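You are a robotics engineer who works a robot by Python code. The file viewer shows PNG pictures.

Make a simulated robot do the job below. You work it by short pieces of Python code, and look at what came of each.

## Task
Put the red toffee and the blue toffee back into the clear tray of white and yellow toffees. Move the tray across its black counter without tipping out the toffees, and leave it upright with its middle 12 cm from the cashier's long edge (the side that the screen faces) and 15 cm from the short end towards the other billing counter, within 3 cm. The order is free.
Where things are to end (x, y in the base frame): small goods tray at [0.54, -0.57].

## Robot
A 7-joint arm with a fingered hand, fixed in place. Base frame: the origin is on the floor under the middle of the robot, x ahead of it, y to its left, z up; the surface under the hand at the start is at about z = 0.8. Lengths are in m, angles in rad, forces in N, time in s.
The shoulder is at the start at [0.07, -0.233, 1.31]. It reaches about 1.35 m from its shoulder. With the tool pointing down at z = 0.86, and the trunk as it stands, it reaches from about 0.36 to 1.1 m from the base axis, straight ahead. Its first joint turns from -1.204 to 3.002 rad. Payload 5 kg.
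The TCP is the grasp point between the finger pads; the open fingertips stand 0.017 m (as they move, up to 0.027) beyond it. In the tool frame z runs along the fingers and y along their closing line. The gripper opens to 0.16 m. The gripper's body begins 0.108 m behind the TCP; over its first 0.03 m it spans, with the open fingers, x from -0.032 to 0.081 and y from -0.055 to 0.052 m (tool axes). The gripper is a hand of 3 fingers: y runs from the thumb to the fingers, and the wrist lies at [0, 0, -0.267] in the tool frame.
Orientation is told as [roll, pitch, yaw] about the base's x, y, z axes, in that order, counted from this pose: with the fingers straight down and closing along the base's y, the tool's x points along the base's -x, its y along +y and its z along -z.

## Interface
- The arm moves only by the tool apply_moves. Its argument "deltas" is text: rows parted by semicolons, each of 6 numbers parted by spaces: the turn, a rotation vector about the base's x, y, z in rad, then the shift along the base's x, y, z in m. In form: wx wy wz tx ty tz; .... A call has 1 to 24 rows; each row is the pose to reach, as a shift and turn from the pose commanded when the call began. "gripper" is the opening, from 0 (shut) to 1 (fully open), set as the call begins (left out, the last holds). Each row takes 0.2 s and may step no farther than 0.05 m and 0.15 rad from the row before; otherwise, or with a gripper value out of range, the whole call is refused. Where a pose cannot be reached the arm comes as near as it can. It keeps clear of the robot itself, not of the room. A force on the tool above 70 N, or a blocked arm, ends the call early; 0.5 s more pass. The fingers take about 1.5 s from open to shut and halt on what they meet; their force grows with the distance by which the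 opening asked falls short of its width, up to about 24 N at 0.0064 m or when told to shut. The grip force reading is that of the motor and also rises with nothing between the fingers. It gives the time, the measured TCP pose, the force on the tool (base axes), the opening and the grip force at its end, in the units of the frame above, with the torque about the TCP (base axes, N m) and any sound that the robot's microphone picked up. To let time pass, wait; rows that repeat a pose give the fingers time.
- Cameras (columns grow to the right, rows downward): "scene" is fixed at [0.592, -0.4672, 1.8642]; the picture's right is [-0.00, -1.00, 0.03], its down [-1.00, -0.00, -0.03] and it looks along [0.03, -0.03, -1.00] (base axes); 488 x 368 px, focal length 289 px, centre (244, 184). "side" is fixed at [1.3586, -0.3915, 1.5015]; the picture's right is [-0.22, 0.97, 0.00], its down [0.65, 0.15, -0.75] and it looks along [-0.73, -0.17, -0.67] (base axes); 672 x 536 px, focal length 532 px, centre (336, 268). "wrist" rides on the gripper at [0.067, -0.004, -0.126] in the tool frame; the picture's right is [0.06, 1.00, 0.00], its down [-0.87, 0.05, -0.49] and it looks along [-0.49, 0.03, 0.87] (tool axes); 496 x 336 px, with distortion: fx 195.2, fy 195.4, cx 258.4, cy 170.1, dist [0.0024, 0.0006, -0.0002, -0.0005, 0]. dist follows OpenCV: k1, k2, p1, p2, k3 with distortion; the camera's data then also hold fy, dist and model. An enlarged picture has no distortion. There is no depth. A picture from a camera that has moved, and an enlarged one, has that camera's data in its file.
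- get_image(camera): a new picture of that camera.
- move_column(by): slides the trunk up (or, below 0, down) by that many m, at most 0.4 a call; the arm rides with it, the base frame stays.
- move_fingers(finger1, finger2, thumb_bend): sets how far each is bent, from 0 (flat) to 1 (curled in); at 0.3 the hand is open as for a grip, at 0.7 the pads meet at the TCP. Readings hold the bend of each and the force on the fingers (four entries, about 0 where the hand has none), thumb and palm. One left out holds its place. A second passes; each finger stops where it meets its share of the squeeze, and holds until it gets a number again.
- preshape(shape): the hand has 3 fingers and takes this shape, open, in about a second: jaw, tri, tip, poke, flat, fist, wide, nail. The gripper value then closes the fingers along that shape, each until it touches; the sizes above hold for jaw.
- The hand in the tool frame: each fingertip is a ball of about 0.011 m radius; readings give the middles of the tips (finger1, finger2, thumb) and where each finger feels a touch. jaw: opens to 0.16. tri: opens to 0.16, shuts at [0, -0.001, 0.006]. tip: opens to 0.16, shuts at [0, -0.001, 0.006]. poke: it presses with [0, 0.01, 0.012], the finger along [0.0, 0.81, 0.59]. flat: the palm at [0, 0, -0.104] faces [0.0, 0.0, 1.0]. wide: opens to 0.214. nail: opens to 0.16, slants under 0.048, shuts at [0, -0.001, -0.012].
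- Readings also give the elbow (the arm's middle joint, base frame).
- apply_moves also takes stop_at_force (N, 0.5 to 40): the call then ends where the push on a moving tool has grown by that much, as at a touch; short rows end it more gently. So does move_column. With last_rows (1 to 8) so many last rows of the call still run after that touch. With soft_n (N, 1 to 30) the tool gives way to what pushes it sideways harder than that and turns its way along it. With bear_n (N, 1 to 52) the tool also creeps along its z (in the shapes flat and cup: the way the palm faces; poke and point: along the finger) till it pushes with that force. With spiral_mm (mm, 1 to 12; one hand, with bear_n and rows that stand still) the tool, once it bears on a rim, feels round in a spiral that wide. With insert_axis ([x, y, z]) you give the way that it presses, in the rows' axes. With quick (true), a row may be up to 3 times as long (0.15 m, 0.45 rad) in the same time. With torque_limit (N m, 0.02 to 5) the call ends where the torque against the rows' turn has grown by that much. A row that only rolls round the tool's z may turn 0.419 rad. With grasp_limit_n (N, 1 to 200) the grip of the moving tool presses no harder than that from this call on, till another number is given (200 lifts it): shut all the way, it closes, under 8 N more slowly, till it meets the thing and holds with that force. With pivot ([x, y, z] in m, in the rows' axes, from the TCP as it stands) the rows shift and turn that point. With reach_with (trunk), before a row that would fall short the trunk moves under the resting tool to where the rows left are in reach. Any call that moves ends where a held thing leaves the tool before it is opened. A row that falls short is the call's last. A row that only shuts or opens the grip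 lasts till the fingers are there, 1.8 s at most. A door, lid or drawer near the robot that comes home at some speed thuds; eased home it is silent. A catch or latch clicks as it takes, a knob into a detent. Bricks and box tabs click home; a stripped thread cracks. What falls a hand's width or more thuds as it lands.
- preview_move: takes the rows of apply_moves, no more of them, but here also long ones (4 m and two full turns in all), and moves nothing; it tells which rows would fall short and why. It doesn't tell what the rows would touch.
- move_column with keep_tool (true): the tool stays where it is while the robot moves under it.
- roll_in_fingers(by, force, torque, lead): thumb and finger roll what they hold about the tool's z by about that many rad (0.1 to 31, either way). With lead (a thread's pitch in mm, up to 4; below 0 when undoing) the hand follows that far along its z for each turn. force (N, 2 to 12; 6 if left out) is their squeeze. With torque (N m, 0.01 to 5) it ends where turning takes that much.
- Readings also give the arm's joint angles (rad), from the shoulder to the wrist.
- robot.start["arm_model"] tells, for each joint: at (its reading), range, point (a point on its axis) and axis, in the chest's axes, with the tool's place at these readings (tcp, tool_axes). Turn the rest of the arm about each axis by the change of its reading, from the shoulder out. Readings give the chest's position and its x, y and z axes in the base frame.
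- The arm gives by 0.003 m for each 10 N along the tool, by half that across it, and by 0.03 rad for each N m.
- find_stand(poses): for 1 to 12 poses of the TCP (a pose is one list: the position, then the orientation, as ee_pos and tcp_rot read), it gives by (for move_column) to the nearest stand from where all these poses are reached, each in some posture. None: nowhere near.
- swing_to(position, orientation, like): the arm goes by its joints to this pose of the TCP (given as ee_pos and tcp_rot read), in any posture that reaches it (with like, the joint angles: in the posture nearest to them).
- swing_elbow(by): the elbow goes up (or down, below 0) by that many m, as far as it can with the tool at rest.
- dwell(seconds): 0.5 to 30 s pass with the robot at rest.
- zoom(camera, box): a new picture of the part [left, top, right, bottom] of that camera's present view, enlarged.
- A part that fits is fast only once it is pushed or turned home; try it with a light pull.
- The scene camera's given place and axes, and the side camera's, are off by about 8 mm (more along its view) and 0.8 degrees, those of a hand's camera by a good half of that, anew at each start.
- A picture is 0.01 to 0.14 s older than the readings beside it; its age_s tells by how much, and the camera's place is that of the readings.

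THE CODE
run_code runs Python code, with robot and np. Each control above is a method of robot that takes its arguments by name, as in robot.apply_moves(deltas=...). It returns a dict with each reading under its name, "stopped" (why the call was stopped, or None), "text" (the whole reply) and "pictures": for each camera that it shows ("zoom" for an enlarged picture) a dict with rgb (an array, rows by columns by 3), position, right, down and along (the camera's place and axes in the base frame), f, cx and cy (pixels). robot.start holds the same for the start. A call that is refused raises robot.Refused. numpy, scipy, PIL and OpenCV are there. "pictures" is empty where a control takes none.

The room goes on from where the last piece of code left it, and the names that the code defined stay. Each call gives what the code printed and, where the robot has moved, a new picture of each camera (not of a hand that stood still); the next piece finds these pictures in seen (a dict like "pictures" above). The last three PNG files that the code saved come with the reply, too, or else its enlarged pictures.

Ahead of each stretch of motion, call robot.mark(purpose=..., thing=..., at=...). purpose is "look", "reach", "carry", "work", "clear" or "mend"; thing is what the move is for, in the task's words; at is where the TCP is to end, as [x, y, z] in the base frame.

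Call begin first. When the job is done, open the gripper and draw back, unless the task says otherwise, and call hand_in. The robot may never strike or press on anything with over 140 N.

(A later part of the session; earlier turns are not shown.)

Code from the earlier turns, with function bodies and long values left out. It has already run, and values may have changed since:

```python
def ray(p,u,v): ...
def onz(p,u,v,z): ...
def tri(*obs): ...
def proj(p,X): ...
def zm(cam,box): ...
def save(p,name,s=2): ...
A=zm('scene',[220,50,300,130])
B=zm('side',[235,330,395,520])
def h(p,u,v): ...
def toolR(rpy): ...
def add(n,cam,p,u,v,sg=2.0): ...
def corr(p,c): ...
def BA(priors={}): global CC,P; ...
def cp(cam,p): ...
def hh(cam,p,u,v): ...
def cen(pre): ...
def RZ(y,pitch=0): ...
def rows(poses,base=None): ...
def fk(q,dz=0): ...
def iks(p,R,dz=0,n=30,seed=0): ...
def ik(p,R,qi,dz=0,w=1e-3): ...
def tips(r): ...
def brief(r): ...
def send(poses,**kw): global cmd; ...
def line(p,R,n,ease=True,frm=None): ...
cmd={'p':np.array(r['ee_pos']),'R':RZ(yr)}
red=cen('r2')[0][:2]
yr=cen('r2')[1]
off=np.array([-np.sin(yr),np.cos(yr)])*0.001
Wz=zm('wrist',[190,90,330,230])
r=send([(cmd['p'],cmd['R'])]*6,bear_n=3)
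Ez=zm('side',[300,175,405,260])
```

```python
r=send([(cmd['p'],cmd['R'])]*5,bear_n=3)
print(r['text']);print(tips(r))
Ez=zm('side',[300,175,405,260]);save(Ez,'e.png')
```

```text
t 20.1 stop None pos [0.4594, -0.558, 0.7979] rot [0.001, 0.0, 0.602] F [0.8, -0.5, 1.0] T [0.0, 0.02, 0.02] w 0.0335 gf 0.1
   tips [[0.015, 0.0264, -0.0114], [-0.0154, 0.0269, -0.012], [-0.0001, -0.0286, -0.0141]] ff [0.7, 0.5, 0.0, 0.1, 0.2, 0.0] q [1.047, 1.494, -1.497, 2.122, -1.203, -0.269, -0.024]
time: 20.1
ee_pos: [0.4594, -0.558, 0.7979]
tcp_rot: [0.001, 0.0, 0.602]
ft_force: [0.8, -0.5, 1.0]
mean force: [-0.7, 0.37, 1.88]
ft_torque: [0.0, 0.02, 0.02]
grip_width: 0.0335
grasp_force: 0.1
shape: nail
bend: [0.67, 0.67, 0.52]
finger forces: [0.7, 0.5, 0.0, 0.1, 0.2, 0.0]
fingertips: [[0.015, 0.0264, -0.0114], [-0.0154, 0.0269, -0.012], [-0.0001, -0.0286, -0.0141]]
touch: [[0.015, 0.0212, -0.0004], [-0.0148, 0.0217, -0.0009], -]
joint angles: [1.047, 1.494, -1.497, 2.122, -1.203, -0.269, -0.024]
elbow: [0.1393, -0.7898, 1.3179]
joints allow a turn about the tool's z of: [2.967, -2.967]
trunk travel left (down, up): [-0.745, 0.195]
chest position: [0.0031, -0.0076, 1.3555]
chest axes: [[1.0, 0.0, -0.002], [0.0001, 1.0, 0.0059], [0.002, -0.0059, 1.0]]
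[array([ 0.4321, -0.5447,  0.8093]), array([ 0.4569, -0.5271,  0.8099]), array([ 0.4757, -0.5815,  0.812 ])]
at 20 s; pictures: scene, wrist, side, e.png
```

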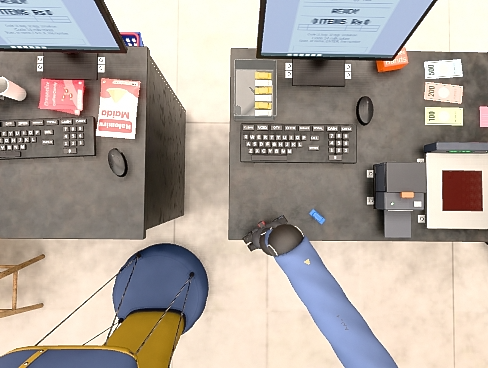

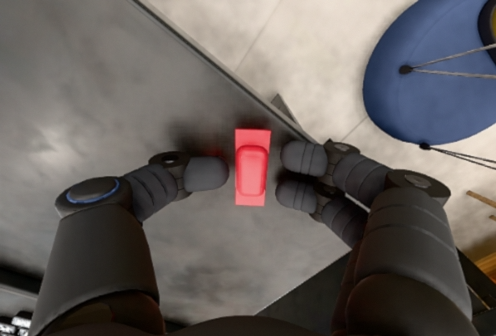

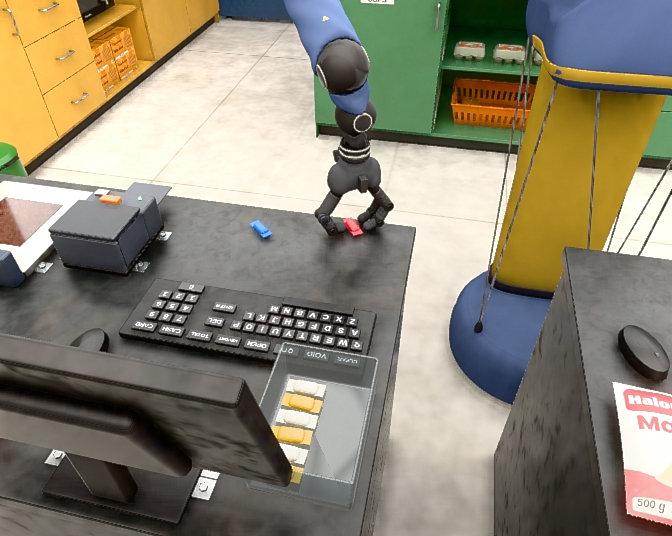

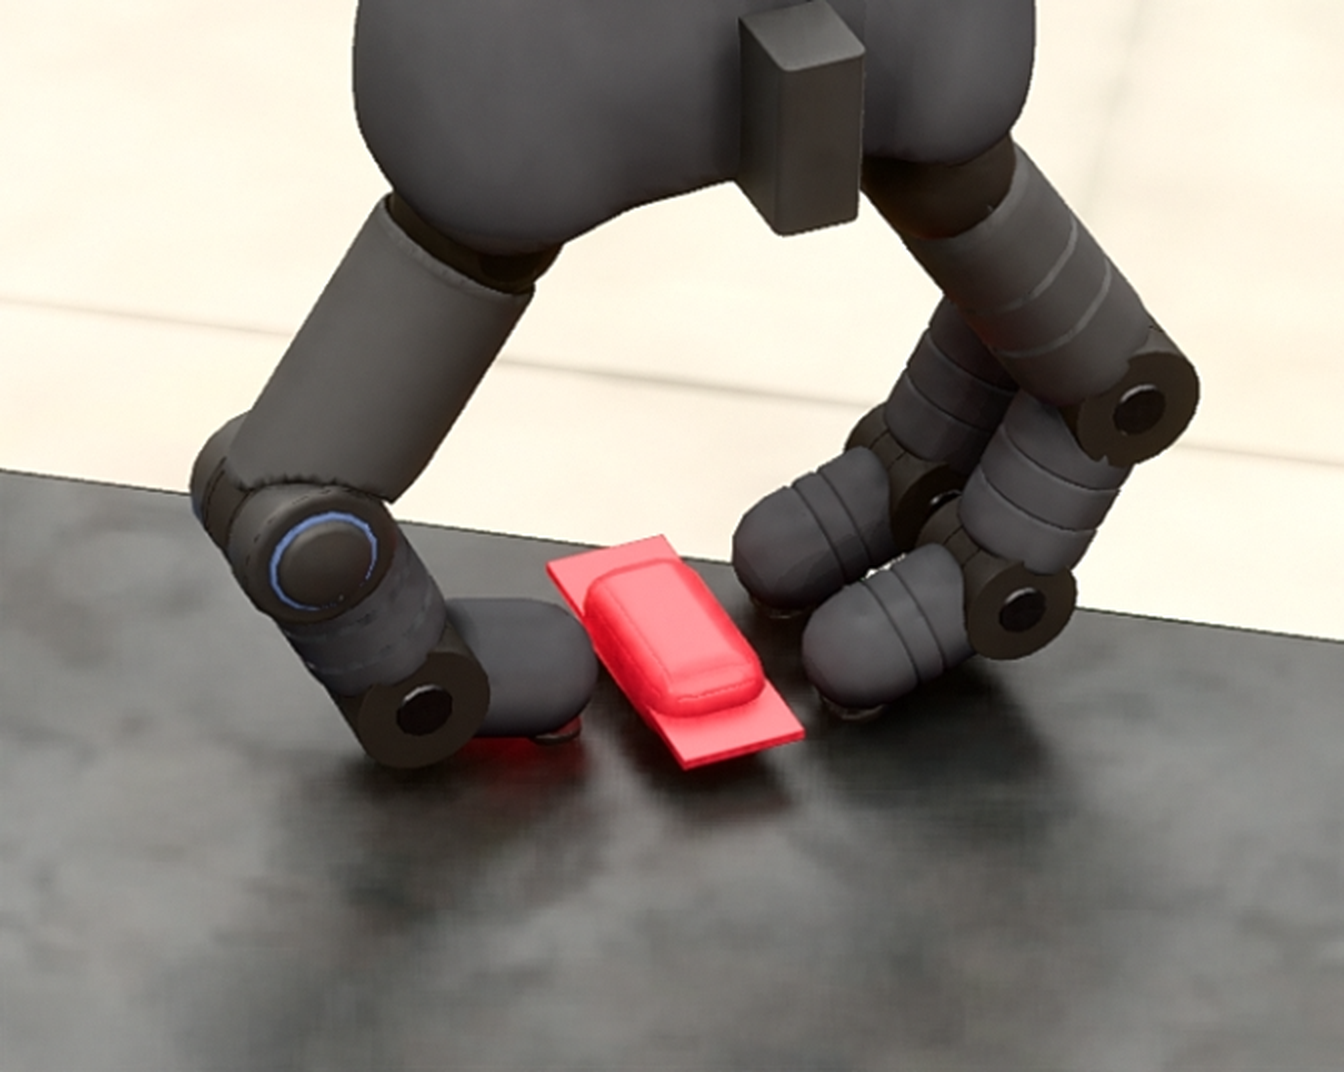

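```python
r=send([(cmd['p'],cmd['R'])],gripper=0,grasp_limit_n=5,bear_n=3)
print(r['text']);print(tips(r))
Wz=zm('wrist',[190,90,330,230]);Ez=zm('side',[300,175,405,260]);save(Wz,'w.png');save(Ez,'e.png')
```

```text
t 20.8 stop None pos [0.4595, -0.5581, 0.7977] rot [-0.001, 0.0, 0.602] F [-0.3, -0.6, 2.1] T [0.0, 0.02, -0.03] w 0.0238 gf 0.0
   tips [[0.015, 0.02, -0.0115], [-0.0153, 0.0215, -0.0117], [0.0003, -0.0229, -0.0125]] ff [0.5, 0.1, 0.0, 0.0, 1.4, 0.1] q [1.047, 1.494, -1.497, 2.122, -1.201, -0.271, -0.024]
time: 20.8
ee_pos: [0.4595, -0.5581, 0.7977]
tcp_rot: [-0.001, 0.0, 0.602]
ft_force: [-0.3, -0.6, 2.1]
ft_torque: [0.0, 0.02, -0.03]
grip_width: 0.0238
grasp_force: 0.0
shape: nail
bend: [0.71, 0.7, 0.55]
finger forces: [0.5, 0.1, 0.0, 0.0, 1.4, 0.1]
fingertips: [[0.015, 0.02, -0.0115], [-0.0153, 0.0215, -0.0117], [0.0003, -0.0229, -0.0125]]
touch: [[0.0147, 0.0166, -0.0058], -, [-0.0002, -0.0204, -0.0021]]
joint angles: [1.047, 1.494, -1.497, 2.122, -1.201, -0.271, -0.024]
elbow: [0.1393, -0.7898, 1.3179]
joints allow a turn about the tool's z of: [2.967, -2.967]
trunk travel left (down, up): [-0.745, 0.195]
chest position: [0.0034, -0.0078, 1.3555]
chest axes: [[1.0, 0.0, -0.0022], [0.0, 1.0, 0.006], [0.0022, -0.006, 1.0]]
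[array([ 0.4358, -0.5501,  0.8092]), array([ 0.4599, -0.5317,  0.8094]), array([ 0.4722, -0.5771,  0.8102])]
at 21 s; pictures: scene, wrist, side, w.png, e.png
```

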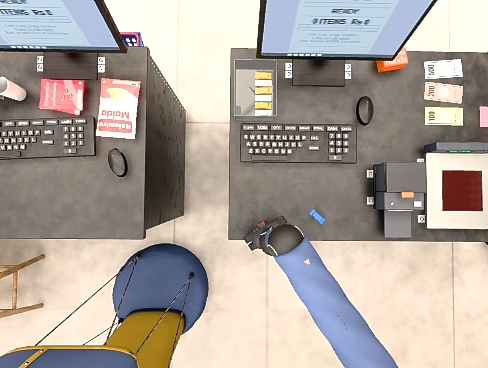

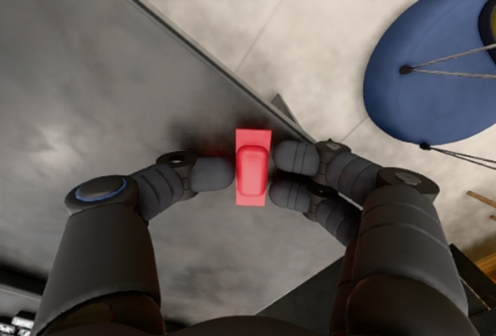

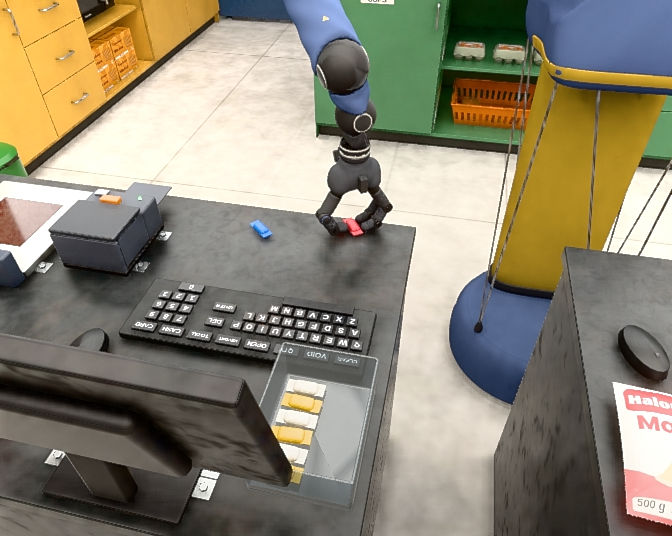

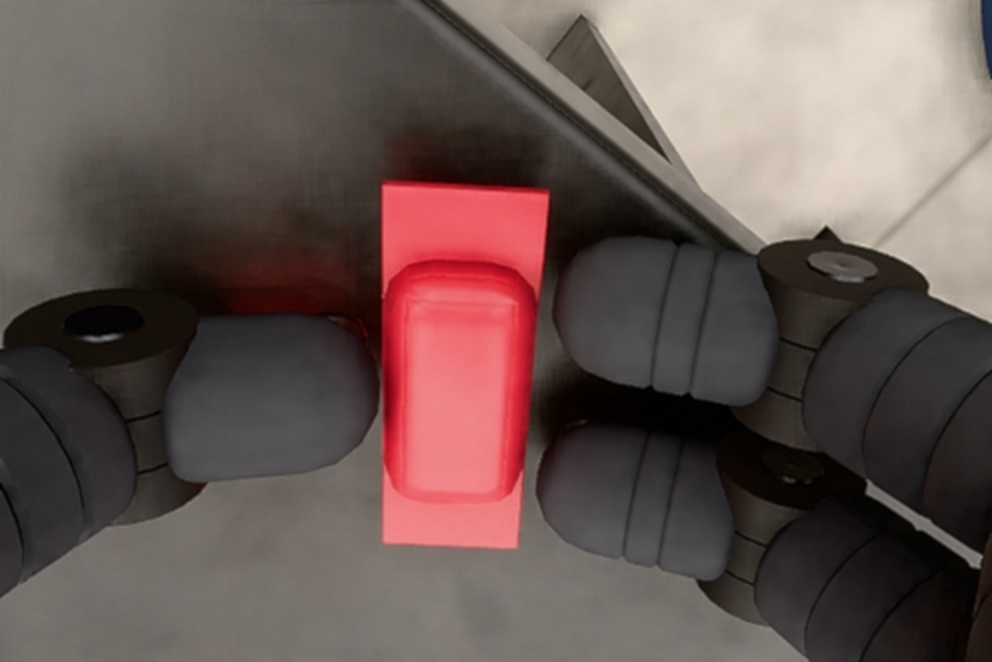

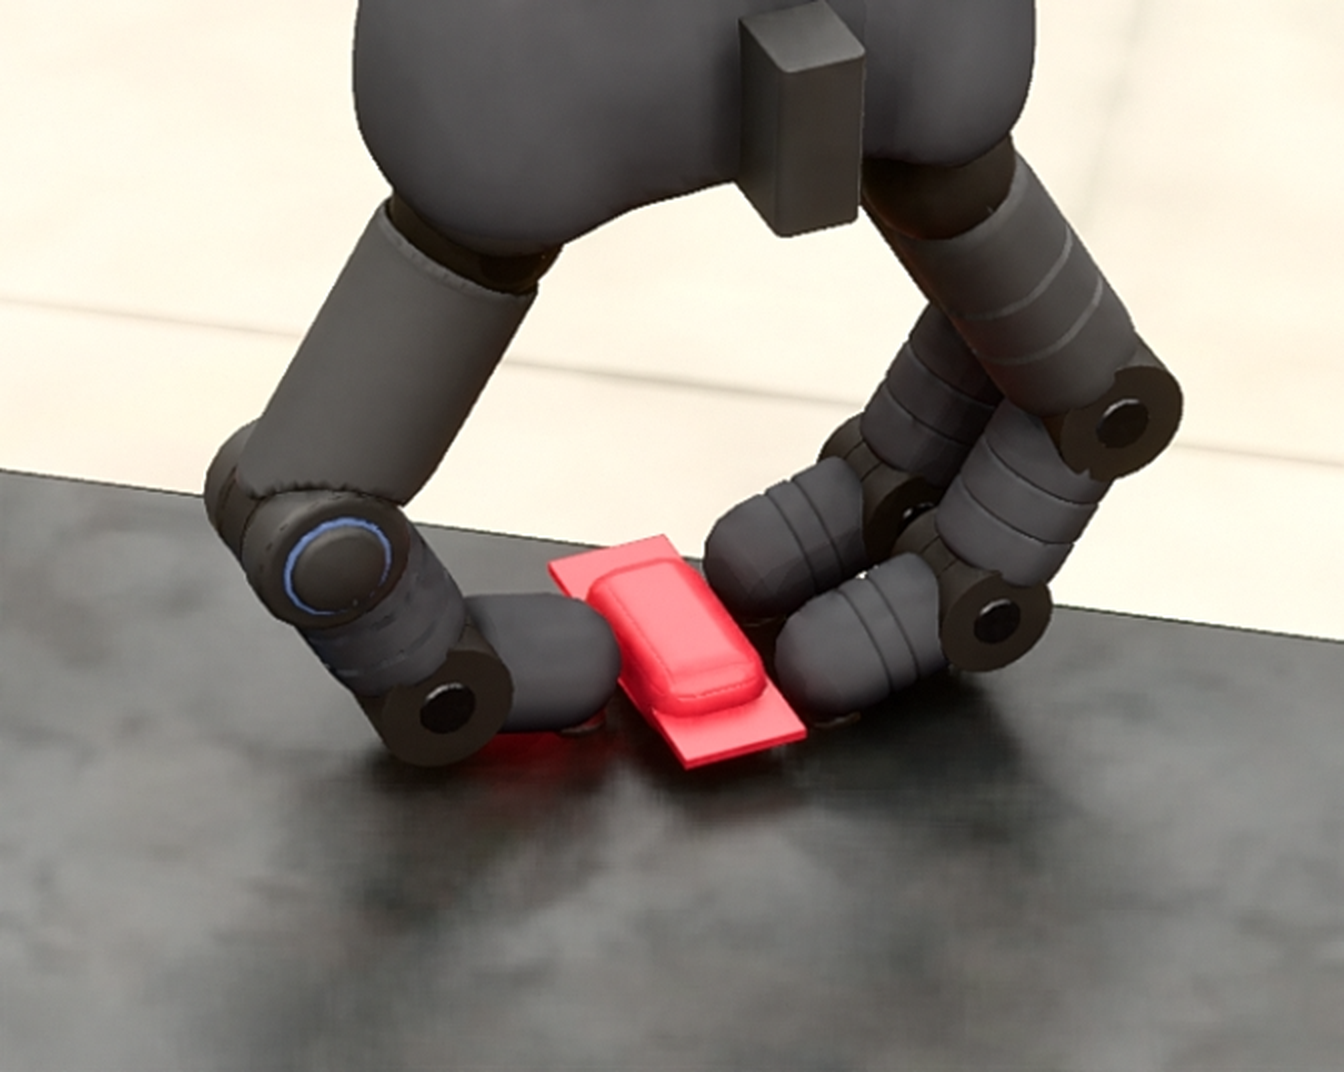

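```python
r=send([(cmd['p'],cmd['R'])]*2,bear_n=3)
print(r.get('touch'))
if r['grasp_force']>3:
    cmd={'p':np.array(r['ee_pos']),'R':cmd['R']}
    r=send([(cmd['p']+[0,0,.008*k],cmd['R']) for k in (1,2,3,4)])
    print(r['text'])
Wz=zm('wrist',[190,90,330,230]);Ez=zm('side',[300,160,405,250]);save(Wz,'w.png');save(Ez,'e.png')
```

```text
t 21.7 stop None pos [0.4592, -0.5581, 0.7975] rot [0.001, 0.0, 0.602] F [1.7, 0.1, 2.8] T [0.01, 0.04, -0.03] w 0.0188 gf 4.6
   tips [[0.0156, 0.0171, -0.0116], [-0.0149, 0.0188, -0.0116], [0.0005, -0.022, -0.0137]] ff [3.1, 2.8, 0.0, 0.0, 4.3, 0.0] q [1.047, 1.494, -1.497, 2.122, -1.201, -0.269, -0.024]
[[0.0144, 0.0135, -0.0083], [-0.0155, 0.0132, -0.0086], [0.0003, -0.0132, -0.0134]]
t 22.8 stop None pos [0.459, -0.5583, 0.8296] rot [-0.001, -0.002, 0.602] F [-0.5, -1.1, 0.0] T [0.01, -0.02, 0.02] w 0.0183 gf 4.7
   tips [[0.0143, 0.0192, -0.012], [-0.0149, 0.0188, -0.0116], [0.0004, -0.022, -0.013]] ff [1.7, 1.7, 0.0, 0.0, 3.6, 0.0] q [1.073, 1.517, -1.459, 2.155, -1.26, -0.239, -0.002]
time: 22.8
ee_pos: [0.459, -0.5583, 0.8296]
tcp_rot: [-0.001, -0.002, 0.602]
ft_force: [-0.5, -1.1, 0.0]
ft_torque: [0.01, -0.02, 0.02]
grip_width: 0.0183
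grasp_force: 4.7
shape: nail
bend: [0.71, 0.71, 0.55]
finger forces: [1.7, 1.7, 0.0, 0.0, 3.6, 0.0]
fingertips: [[0.0143, 0.0192, -0.012], [-0.0149, 0.0188, -0.0116], [0.0004, -0.022, -0.013]]
touch: [[0.0157, 0.0097, -0.0119], [-0.0142, 0.0096, -0.0131], [0.0006, -0.0129, -0.0128]]
joint angles: [1.073, 1.517, -1.459, 2.155, -1.26, -0.239, -0.002]
elbow: [0.1311, -0.7918, 1.3289]
joints allow a turn about the tool's z of: [2.967, -2.967]
trunk travel left (down, up): [-0.745, 0.195]
chest position: [0.0033, -0.0078, 1.3555]
chest axes: [[1.0, 0.0, -0.002], [0.0, 1.0, 0.006], [0.002, -0.006, 1.0]]
at 23 s; pictures: scene, wrist, side, w.png, e.png
```

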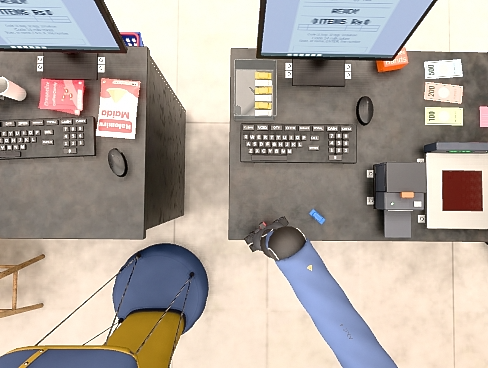

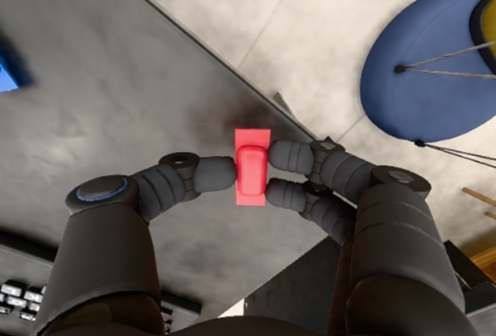

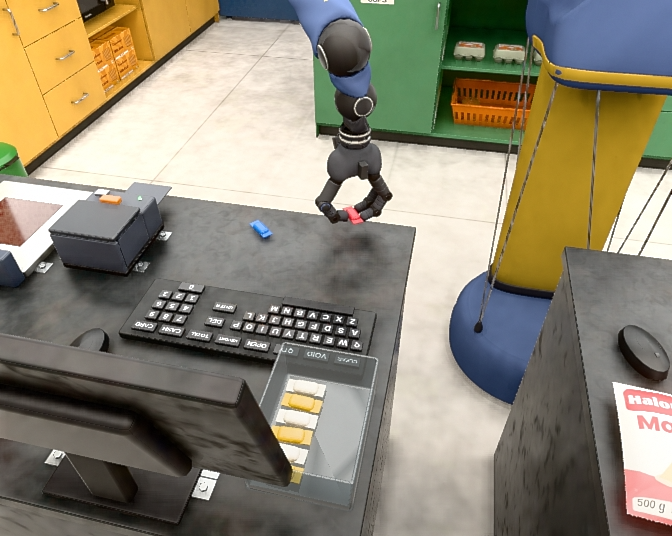

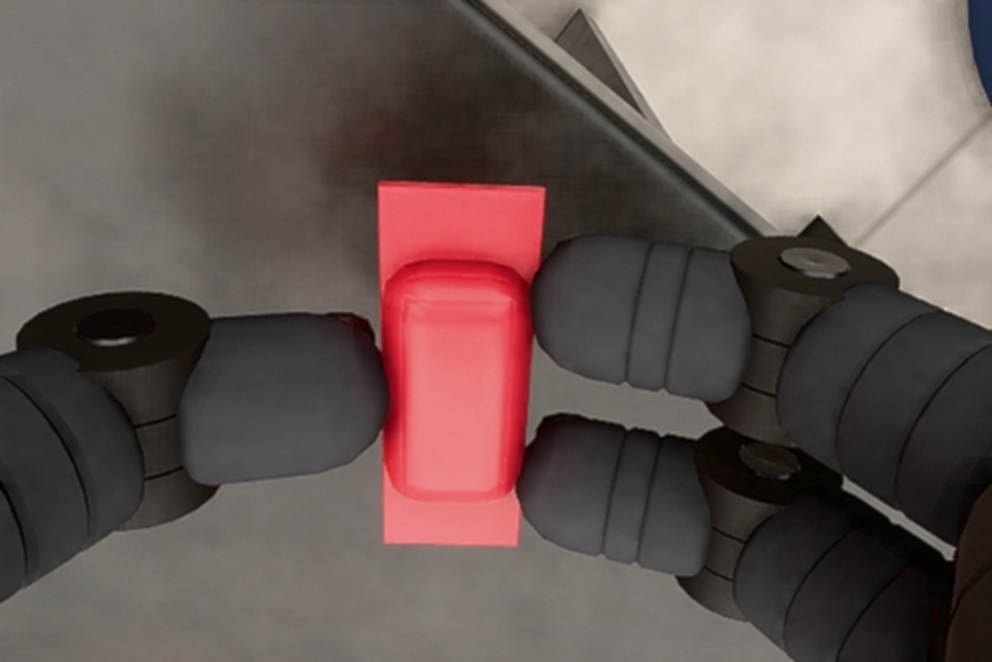

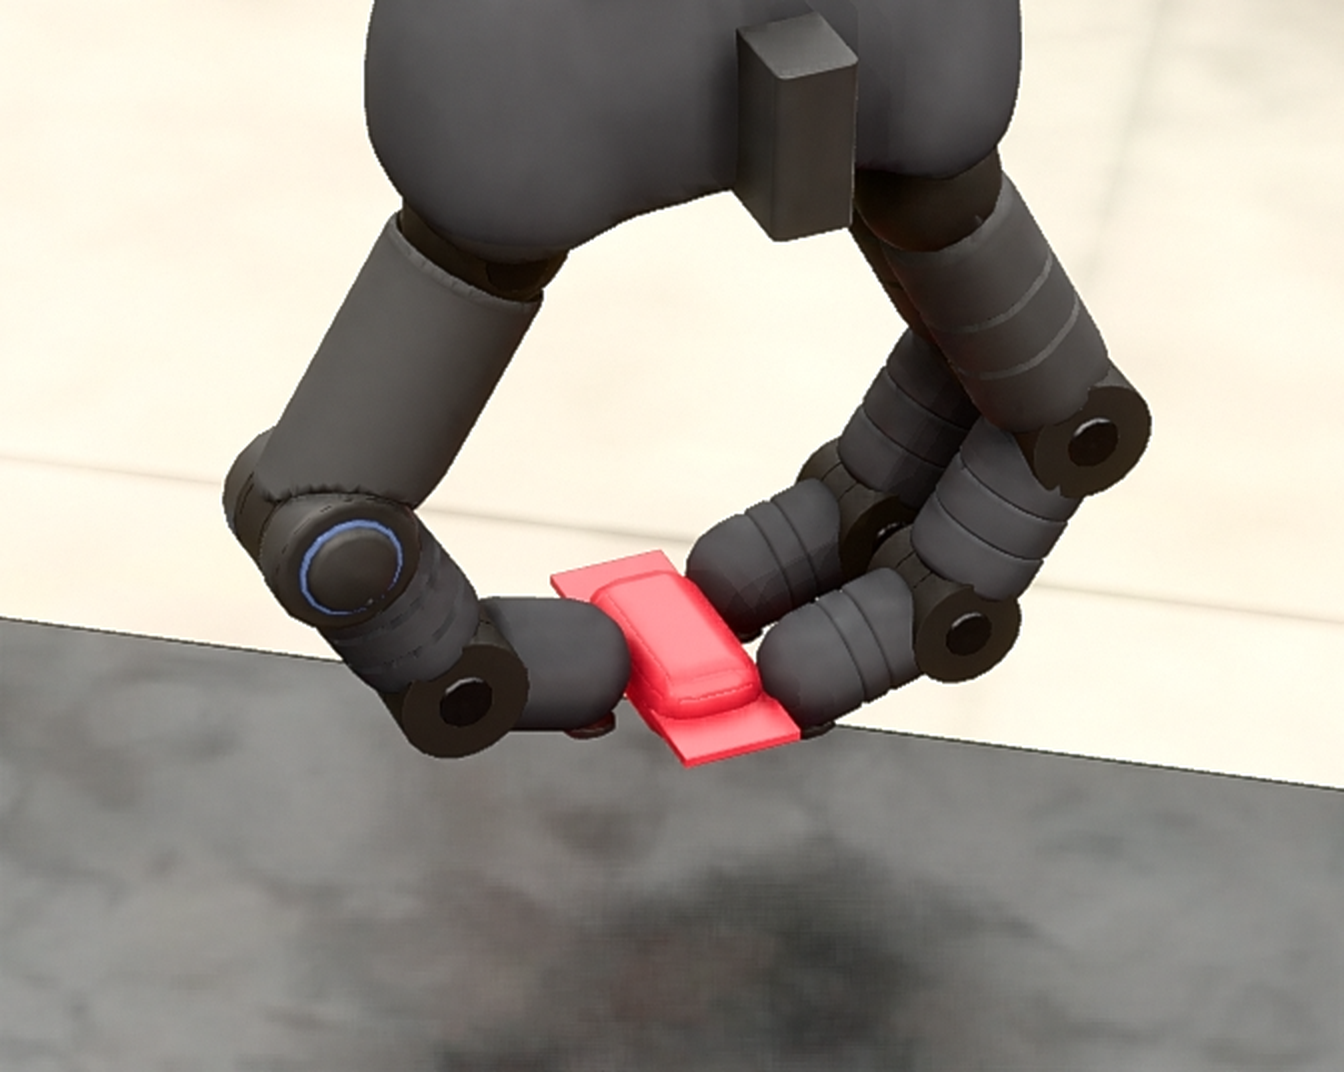

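```python
def tool_pt(cam,p,u,v,r,xplane):
    o,d=ray(*hh(cam,p,u,v));Rt=toolR(r['tcp_rot']);o=Rt.T@(o-r['ee_pos']);d=Rt.T@d
    return o+d*(xplane-o[0])/d[0]
for nm,uv,xp in(('f pip',(1092,441),-.027),('f pip out',(1150,425),-.027),('f dip',(967,633),-.027),('t pip',(350,568),-.016),('t pip out',(286,580),-.014),('t dip',(465,703),-.013)):
    print(nm,tool_pt('side',Ez,*uv,r,xp))
from scipy.interpolate import CubicSpline,PchipInterpolator
def path(wps,v=.04,w=.12,nmin=3,frm=None,ramp=2.0):
    """wps: list of (pos,yaw); smooth rows through them"""
    b=frm or cmd
    Y=np.array([np.r_[b['p'],b['R'].as_euler('xyz')[2]]]+[np.r_[p,y] for p,y in wps])
    cost=lambda d:np.maximum(np.linalg.norm(d[:,:3],axis=1)/v,np.abs(d[:,3])/w)
    u=np.r_[0,np.cumsum(cost(np.diff(Y,axis=0)))]
    uu=np.linspace(0,u[-1],600);Z=PchipInterpolator(u,Y)(uu)
    sc=np.r_[0,np.cumsum(cost(np.diff(Z,axis=0)))]
    n=max(nmin,int(np.ceil(sc[-1]+ramp)))
    k=np.arange(n)+.5;sp=np.minimum(1,np.minimum(k+.2,n-k+.2)/(ramp+.2));a=np.cumsum(sp)/sp.sum()*sc[-1]
    out=np.array([np.interp(a,sc,Z[:,j]) for j in range(4)]).T
    return [(o[:3],RZ(o[3])) for o in out]
pl=path([([.56,-.54,.875],.8),([.80,-.495,.912],1.4),([.957,-.479,.905],np.pi/2)])
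print(len(pl));print(np.array([np.r_[p,R.as_euler('xyz')[2]] for p,R in pl]))
print(robot.preview_move(deltas=rows(pl+[([.957,-.479,.805],RZ(np.pi/2)),([.957,-.479,.91],RZ(np.pi/2)),([.957,-.515,.92],RZ(0)),([.957,-.515,.86],RZ(0))]))['text'])
```

```text
f pip [-0.027   0.0658 -0.0548]
f pip out [-0.027   0.077  -0.0552]
f dip [-0.027   0.0437 -0.0202]
t pip [-0.016  -0.0674 -0.0568]
t pip out [-0.014  -0.0781 -0.0559]
t dip [-0.013  -0.0456 -0.0206]
15
[[ 0.47   -0.5562  0.8355  0.6274]
 [ 0.4965 -0.5515  0.8497  0.6746]
 [ 0.5317 -0.5451  0.8658  0.742 ]
 [ 0.5687 -0.5384  0.8772  0.8189]
 [ 0.6062 -0.531   0.8861  0.912 ]
 [ 0.6439 -0.5233  0.8942  1.0168]
 [ 0.6818 -0.5155  0.9013  1.1254]
 [ 0.72   -0.508   0.9068  1.2301]
 [ 0.7585 -0.5012  0.9105  1.3231]
 [ 0.7973 -0.4954  0.912   1.396 ]
 [ 0.8363 -0.4905  0.9118  1.4514]
 [ 0.8754 -0.4861  0.911   1.5001]
 [ 0.9144 -0.4824  0.909   1.5399]
 [ 0.9446 -0.4799  0.9064  1.5633]
 [ 0.957  -0.479   0.905   1.5708]]
every row is in reach
fingertips at the last pose, as now bent (base frame): [[0.942, -0.496, 0.871], [0.972, -0.496, 0.871], [0.957, -0.537, 0.873]]
at 23 s; pictures: scene, wrist, side
```

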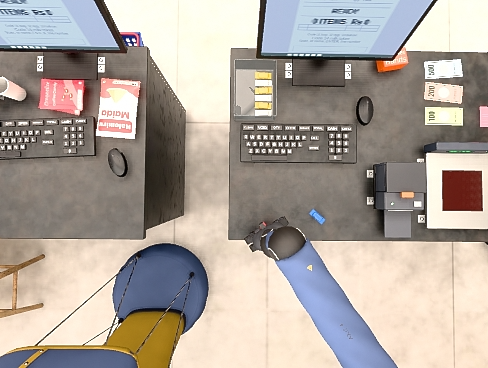

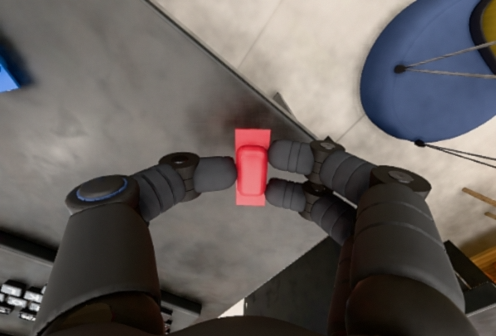

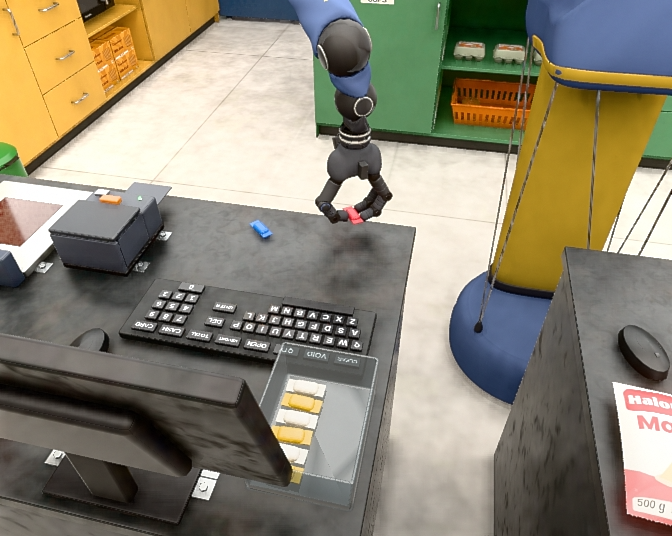

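```python
robot.mark(purpose='carry',thing='red toffee',at=[.964,-.48,.804])
pl=path([([.56,-.54,.875],.8),([.80,-.495,.912],1.4),([.964,-.480,.900],np.pi/2)])
r=send(pl)
Wz=zm('wrist',[90,40,430,320]);Ez=zm('side',[235,290,415,520]);save(Wz,'w.png');save(Ez,'e.png')
for n in('rim_np','rim_nm','rim_fp','rim_fm'):print(n,np.array(proj(cp('wrist',Wz),P[n]))*2+.5)
```

```text
t 26.4 stop None pos [0.9635, -0.4803, 0.9003] rot [0.002, -0.003, 1.572] F [-0.2, -0.7, 0.2] T [0.1, -0.03, -0.02] w 0.0179 gf 5.0
   tips [[0.0149, 0.0181, -0.0115], [-0.0149, 0.0188, -0.0116], [0.0004, -0.022, -0.013]] ff [2.1, 2.1, 0.1, 0.1, 4.3, 0.1] q [1.637, 0.623, -2.011, 0.963, -1.262, 0.269, -1.201]
rim_np [737.6545 370.6758]
rim_nm [ 933.2418 -114.3952]
rim_fp [240.2101 348.685 ]
rim_fm [ 103.7242 -182.4905]
at 26 s; pictures: scene, wrist, side, w.png, e.png
```

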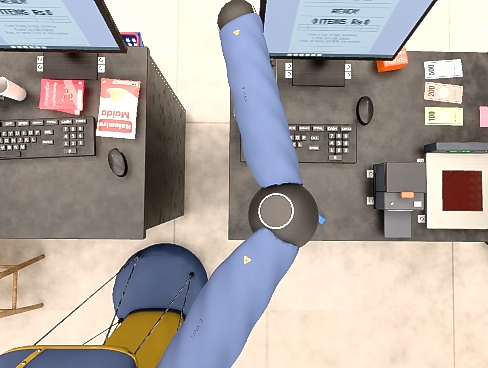

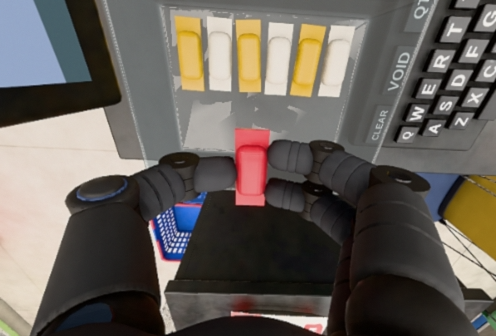

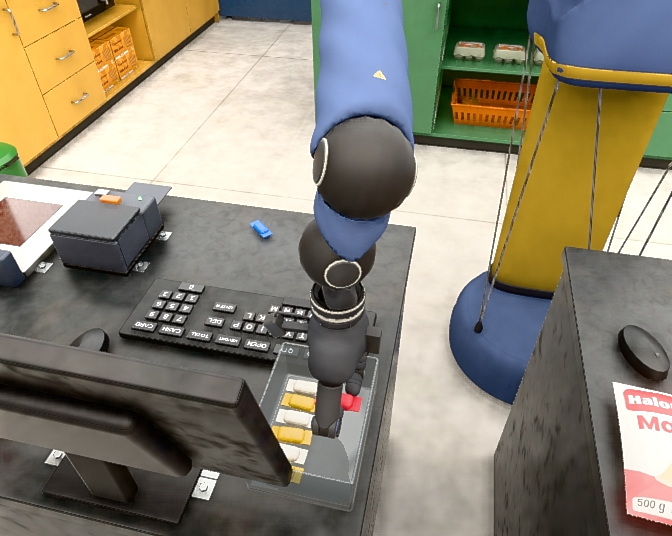

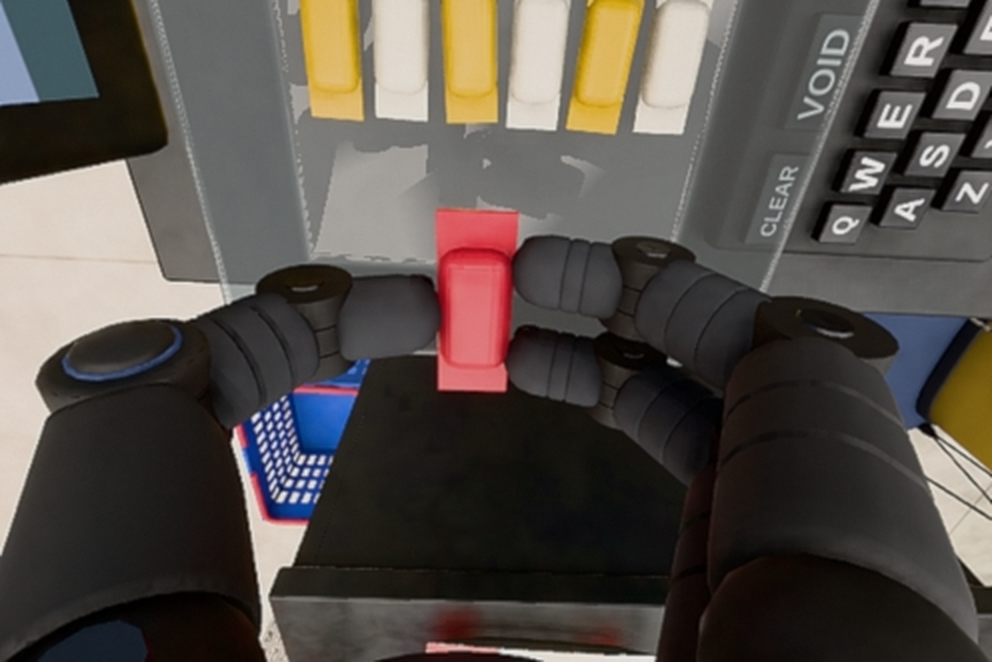

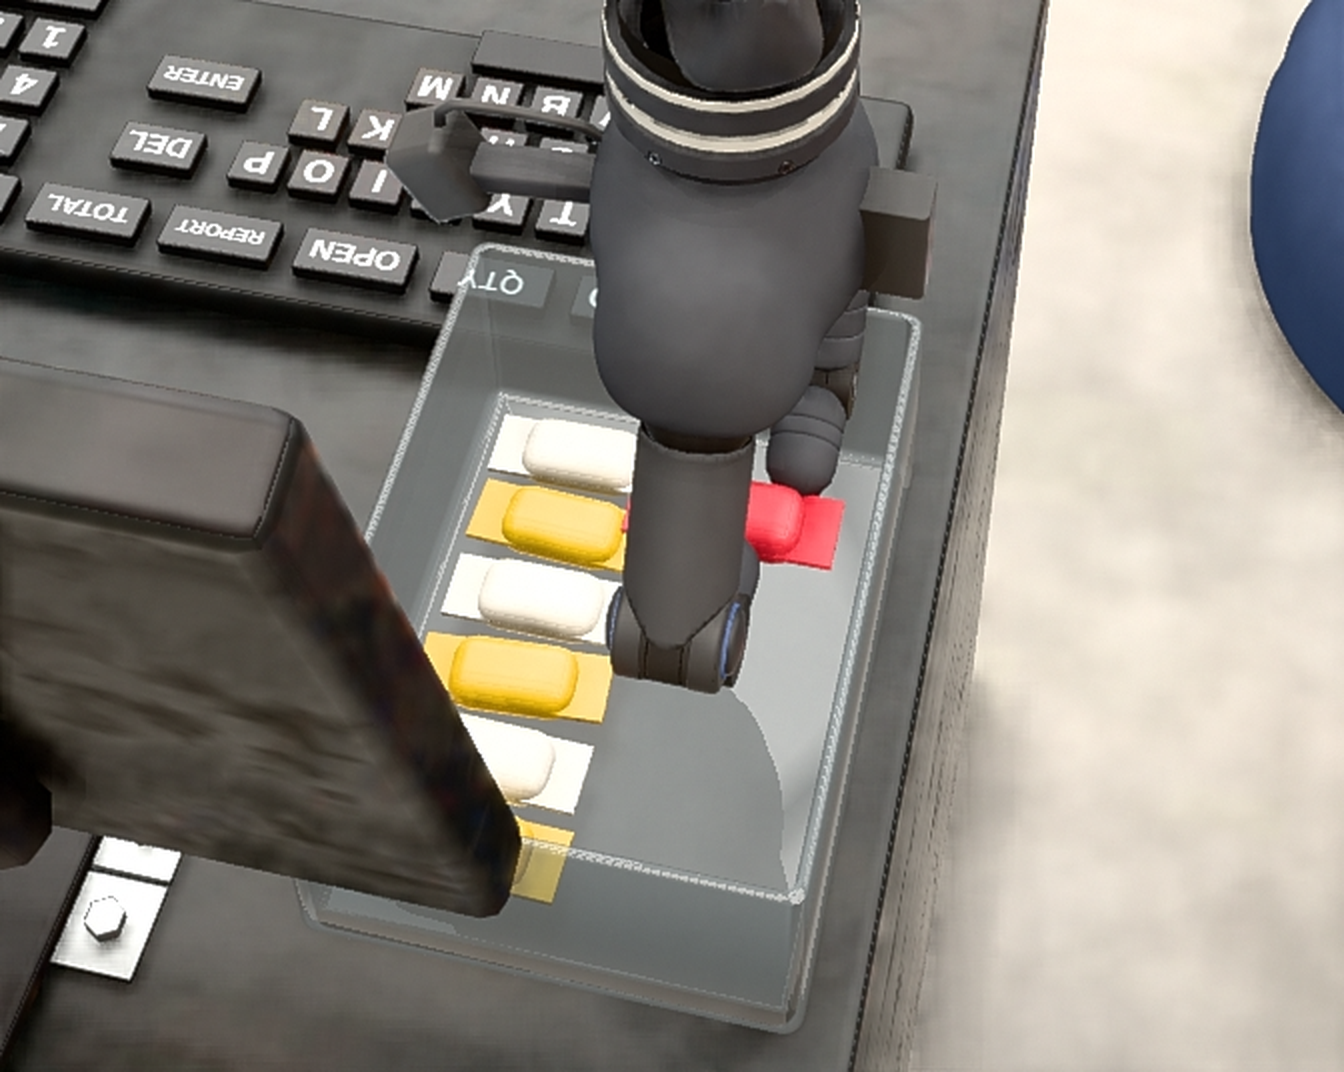

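```python
for nm,uv,z in(('far rim',(228,300),.8805),('far rim',(166,20),.8805),('near rim',(768,290),.8805),('near rim',(872,20),.8805),('+y rim',(420,355),.8805),('floor far corner',(310,256),.803),('floor near',(675,262),.803),('wing',(447,122),.814),('wing',(497,123),.814),('wing',(568,130),.814),('screen corner',(168,148),.887)):
    print(nm,onz(*hh('wrist',Wz,*uv),z))
for uv in((436,209),(518,211),(505,391),(438,390)):print('held',onz(*hh('wrist',Wz,*uv),.9003+.0125))
print('screen',tri(hh('scene',A,451,78),hh('wrist',Wz,168,148),hh('side',B,547,785)))
W6=zm('wrist',[0,0,200,180]);save(W6,'w.png')
```

```text
far rim [ 1.0556 -0.4621  0.8805]
far rim [ 1.0532 -0.5493  0.8805]
near rim [ 0.8597 -0.4777  0.8805]
near rim [ 0.8607 -0.561   0.8805]
+y rim [ 0.9861 -0.4416  0.8805]
floor far corner [ 1.054  -0.4463  0.803 ]
floor near [ 0.8604 -0.4542  0.803 ]
wing [ 0.9818 -0.5185  0.814 ]
wing [ 0.96   -0.5194  0.814 ]
wing [ 0.9287 -0.5184  0.814 ]
screen corner [ 1.0579 -0.5167  0.887 ]
held [ 0.9765 -0.5112  0.9128]
held [ 0.9554 -0.5119  0.9128]
held [ 0.9543 -0.4522  0.9128]
held [ 0.9759 -0.4514  0.9128]
screen (array([ 1.0569, -0.516 ,  0.8874]), [0.0006558304308849338, 0.0010090191754898105, 0.00038162356381560904])
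at 26 s; pictures: w.png
```

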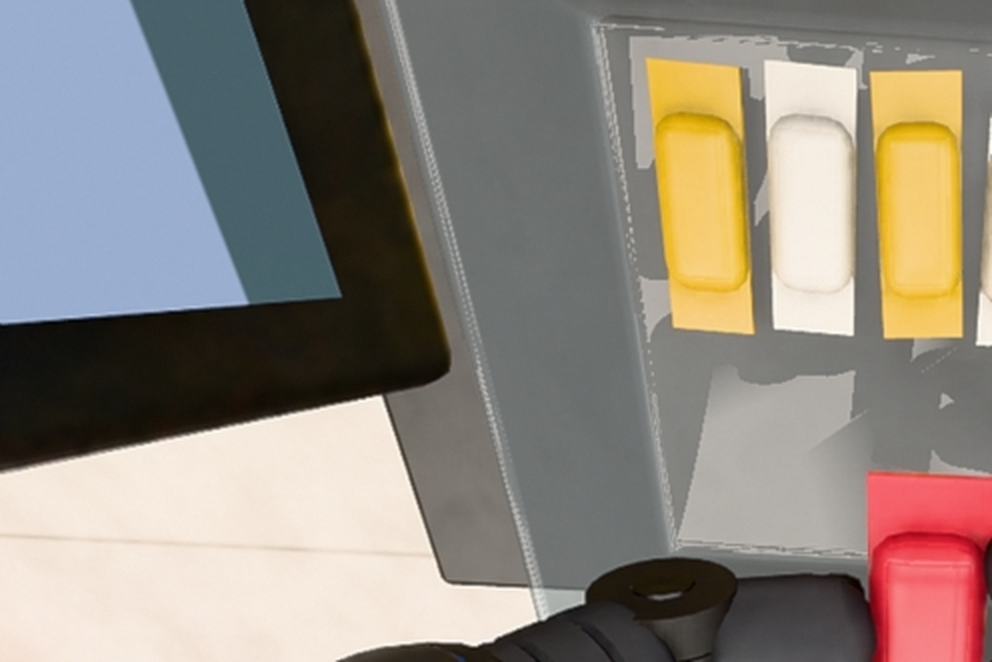

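```python
r=send(line([.9635,-.4795,.8035],RZ(np.pi/2),6))
if not r['stopped'] and abs(r['ft_force'][2])<5:
    robot.mark(purpose='clear',thing='red toffee',at=[.96,-.48,.90])
    r=send([(cmd['p'],cmd['R'])],gripper=.19)
print(r['text'])
Wz=zm('wrist',[90,40,430,320]);Ez=zm('side',[235,290,415,520]);save(Wz,'w.png');save(Ez,'e.png')
```

```text
t 28.0 stop None pos [0.9657, -0.4789, 0.8023] rot [0.002, -0.003, 1.57] F [0.0, -0.2, 0.6] T [-0.01, 0.0, 0.02] w 0.0179 gf 4.8
   tips [[0.0149, 0.0181, -0.0115], [-0.0149, 0.0188, -0.0116], [0.0004, -0.022, -0.013]] ff [2.3, 2.2, 0.0, 0.0, 4.3, 0.0] q [1.513, 0.579, -2.011, 0.867, -1.166, 0.258, -1.22]
t 29.2 stop None pos [0.9656, -0.4791, 0.8022] rot [0.0, -0.003, 1.57] F [0.1, -0.1, 0.4] T [0.01, 0.04, 0.05] w 0.0302 gf 0.1
   tips [[0.0153, 0.026, -0.0119], [-0.0153, 0.0241, -0.0123], [-0.0006, -0.0279, -0.013]] ff [0.2, 0.1, 0.0, 0.0, 0.1, 0.0] q [1.513, 0.581, -2.011, 0.869, -1.164, 0.257, -1.218]
time: 29.2
ee_pos: [0.9656, -0.4791, 0.8022]
tcp_rot: [0.0, -0.003, 1.57]
ft_force: [0.1, -0.1, 0.4]
mean force: [-0.07, 0.06, 0.69]
ft_torque: [0.01, 0.04, 0.05]
grip_width: 0.0302
grasp_force: 0.1
shape: nail
bend: [0.67, 0.68, 0.52]
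finger forces: [0.2, 0.1, 0.0, 0.0, 0.1, 0.0]
fingertips: [[0.0153, 0.026, -0.0119], [-0.0153, 0.0241, -0.0123], [-0.0006, -0.0279, -0.013]]
joint angles: [1.513, 0.581, -2.011, 0.869, -1.164, 0.257, -1.218]
elbow: [0.5536, -0.5136, 1.3199]
joints allow a turn about the tool's z of: [4.538, -2.094]
trunk travel left (down, up): [-0.753, 0.187]
chest position: [0.0066, -0.005, 1.3624]
chest axes: [[1.0, 0.0, -0.0056], [0.0, 1.0, 0.0045], [0.0056, -0.0045, 1.0]]
at 29 s; pictures: scene, wrist, side, w.png, e.png
```

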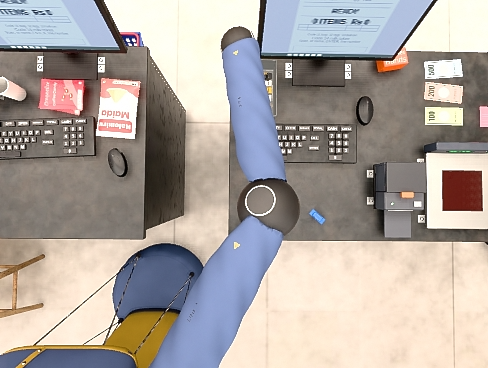

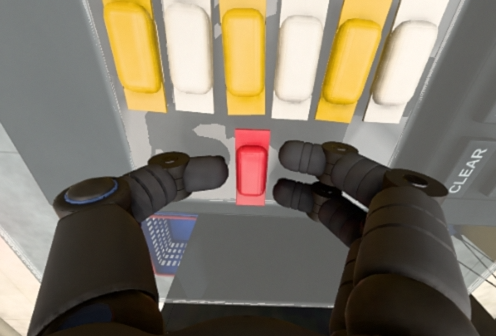

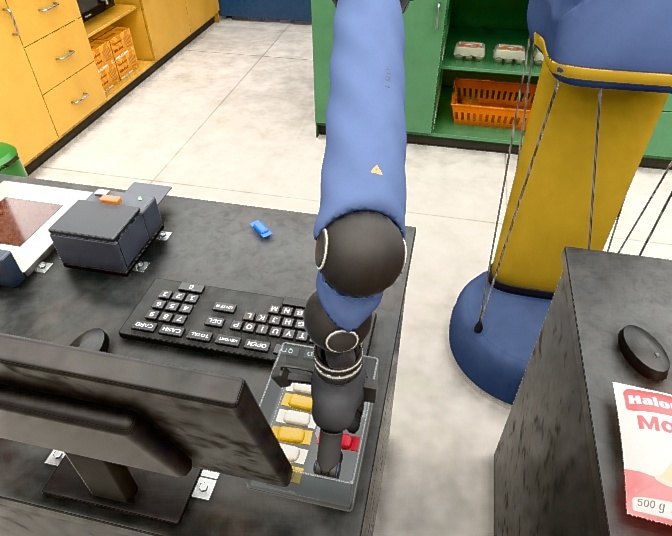

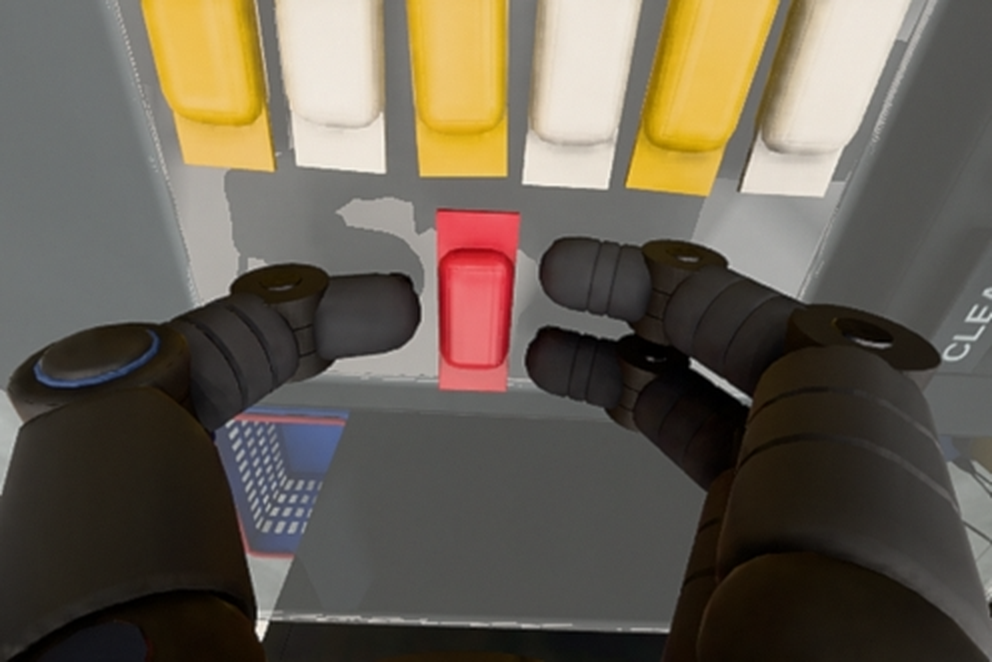

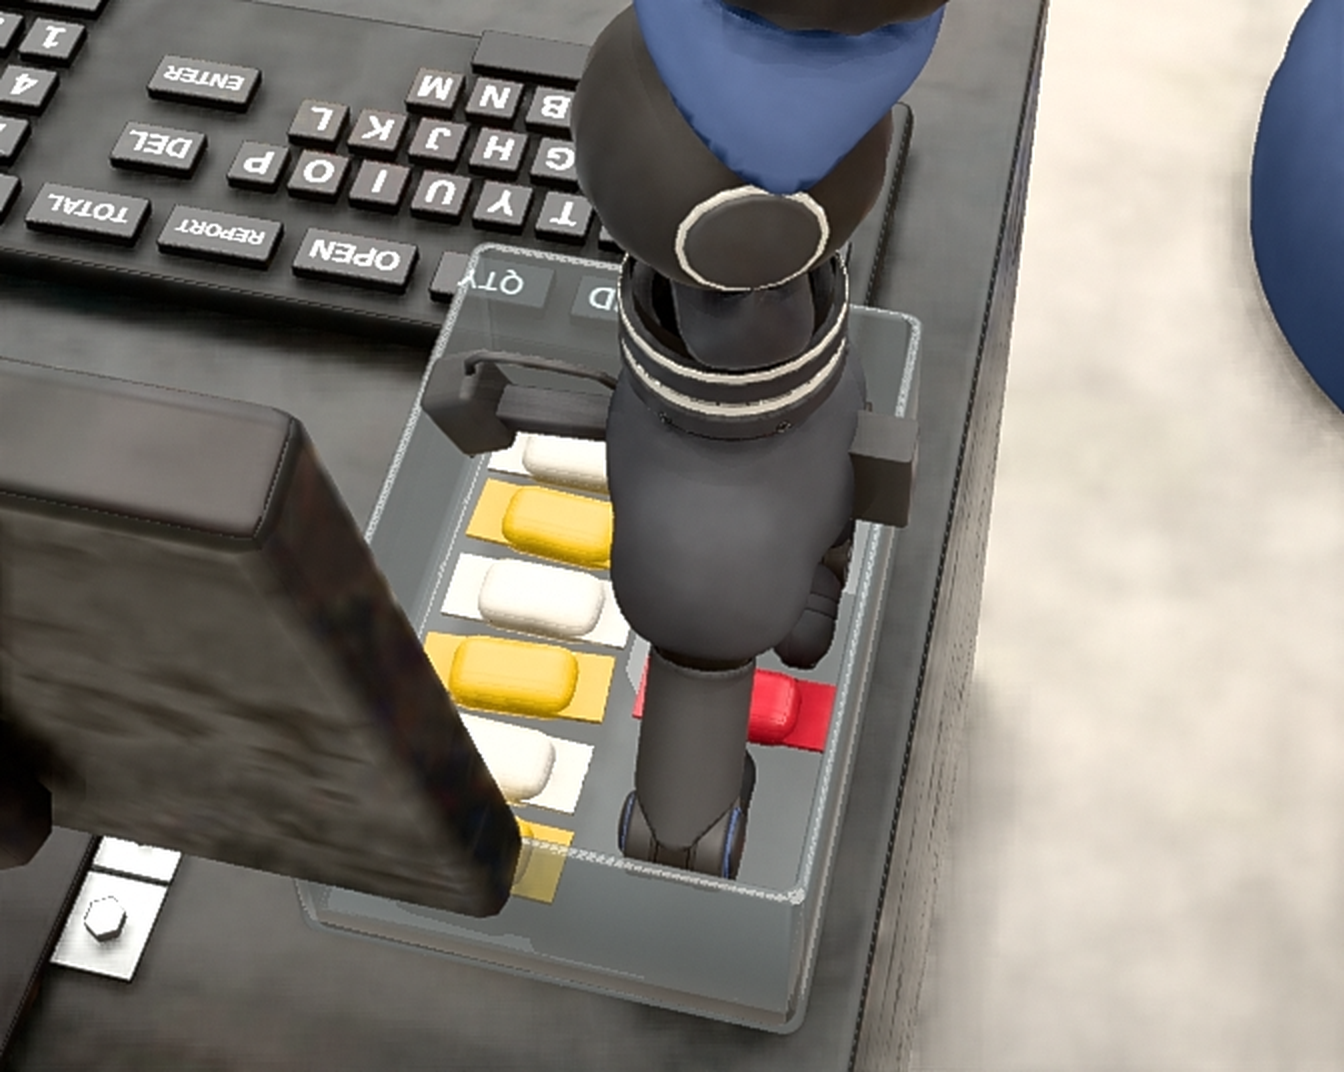

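```python
r=send(line([.957,-.481,.908],RZ(np.pi/2),5))
robot.mark(purpose='reach',thing='clear tray of toffees',at=[.957,-.515,.866])
pl=path([([.948,-.496,.915],.85),([.957,-.5150,.908],0.)],w=.135)
print(len(pl))
r=send(pl,gripper=1)
print(tips(r))
Wz=zm('wrist',[40,20,460,320]);Ez=zm('side',[215,290,435,520]);save(Wz,'w.png');save(Ez,'e.png')
for n in('rim_np','rim_nm','rim_fp','rim_fm'):print(n,np.array(proj(cp('wrist',Wz),P[n]))*2+.5)
```

```text
t 30.7 stop None pos [0.9566, -0.4803, 0.9081] rot [-0.002, -0.004, 1.571] F [0.1, 0.2, 0.5] T [0.02, 0.02, 0.02] w 0.0302 gf 0.0
   tips [[0.0153, 0.026, -0.0119], [-0.0153, 0.0241, -0.0123], [-0.0001, -0.027, -0.0126]] ff [0.1, 0.0, 0.0, 0.1, 0.0, 0.1] q [1.639, 0.648, -1.981, 0.998, -1.279, 0.239, -1.196]
14
t 33.9 stop None pos [0.957, -0.5144, 0.9081] rot [0.004, -0.001, -0.005] F [-0.3, 0.5, -0.1] T [0.01, -0.02, 0.0] w 0.1597 gf 0.0
   tips [[0.0148, 0.0915, 0.0063], [-0.0147, 0.0897, 0.0067], [-0.0007, -0.0921, 0.0047]] ff [0.1, 0.0, 0.0, 0.1, 0.1, 0.0] q [1.607, 0.665, -1.92, 0.934, -1.316, 0.211, 0.297]
[array([ 0.9427, -0.4228,  0.9022]), array([ 0.9722, -0.4247,  0.9018]), array([ 0.9572, -0.6065,  0.903 ])]
rim_np [775.6276 -22.4953]
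rim_nm [245.9013 -58.5184]
rim_fp [641.0318 470.9532]
rim_fm [346.1118 460.9291]
at 34 s; pictures: scene, wrist, side, w.png, e.png
```

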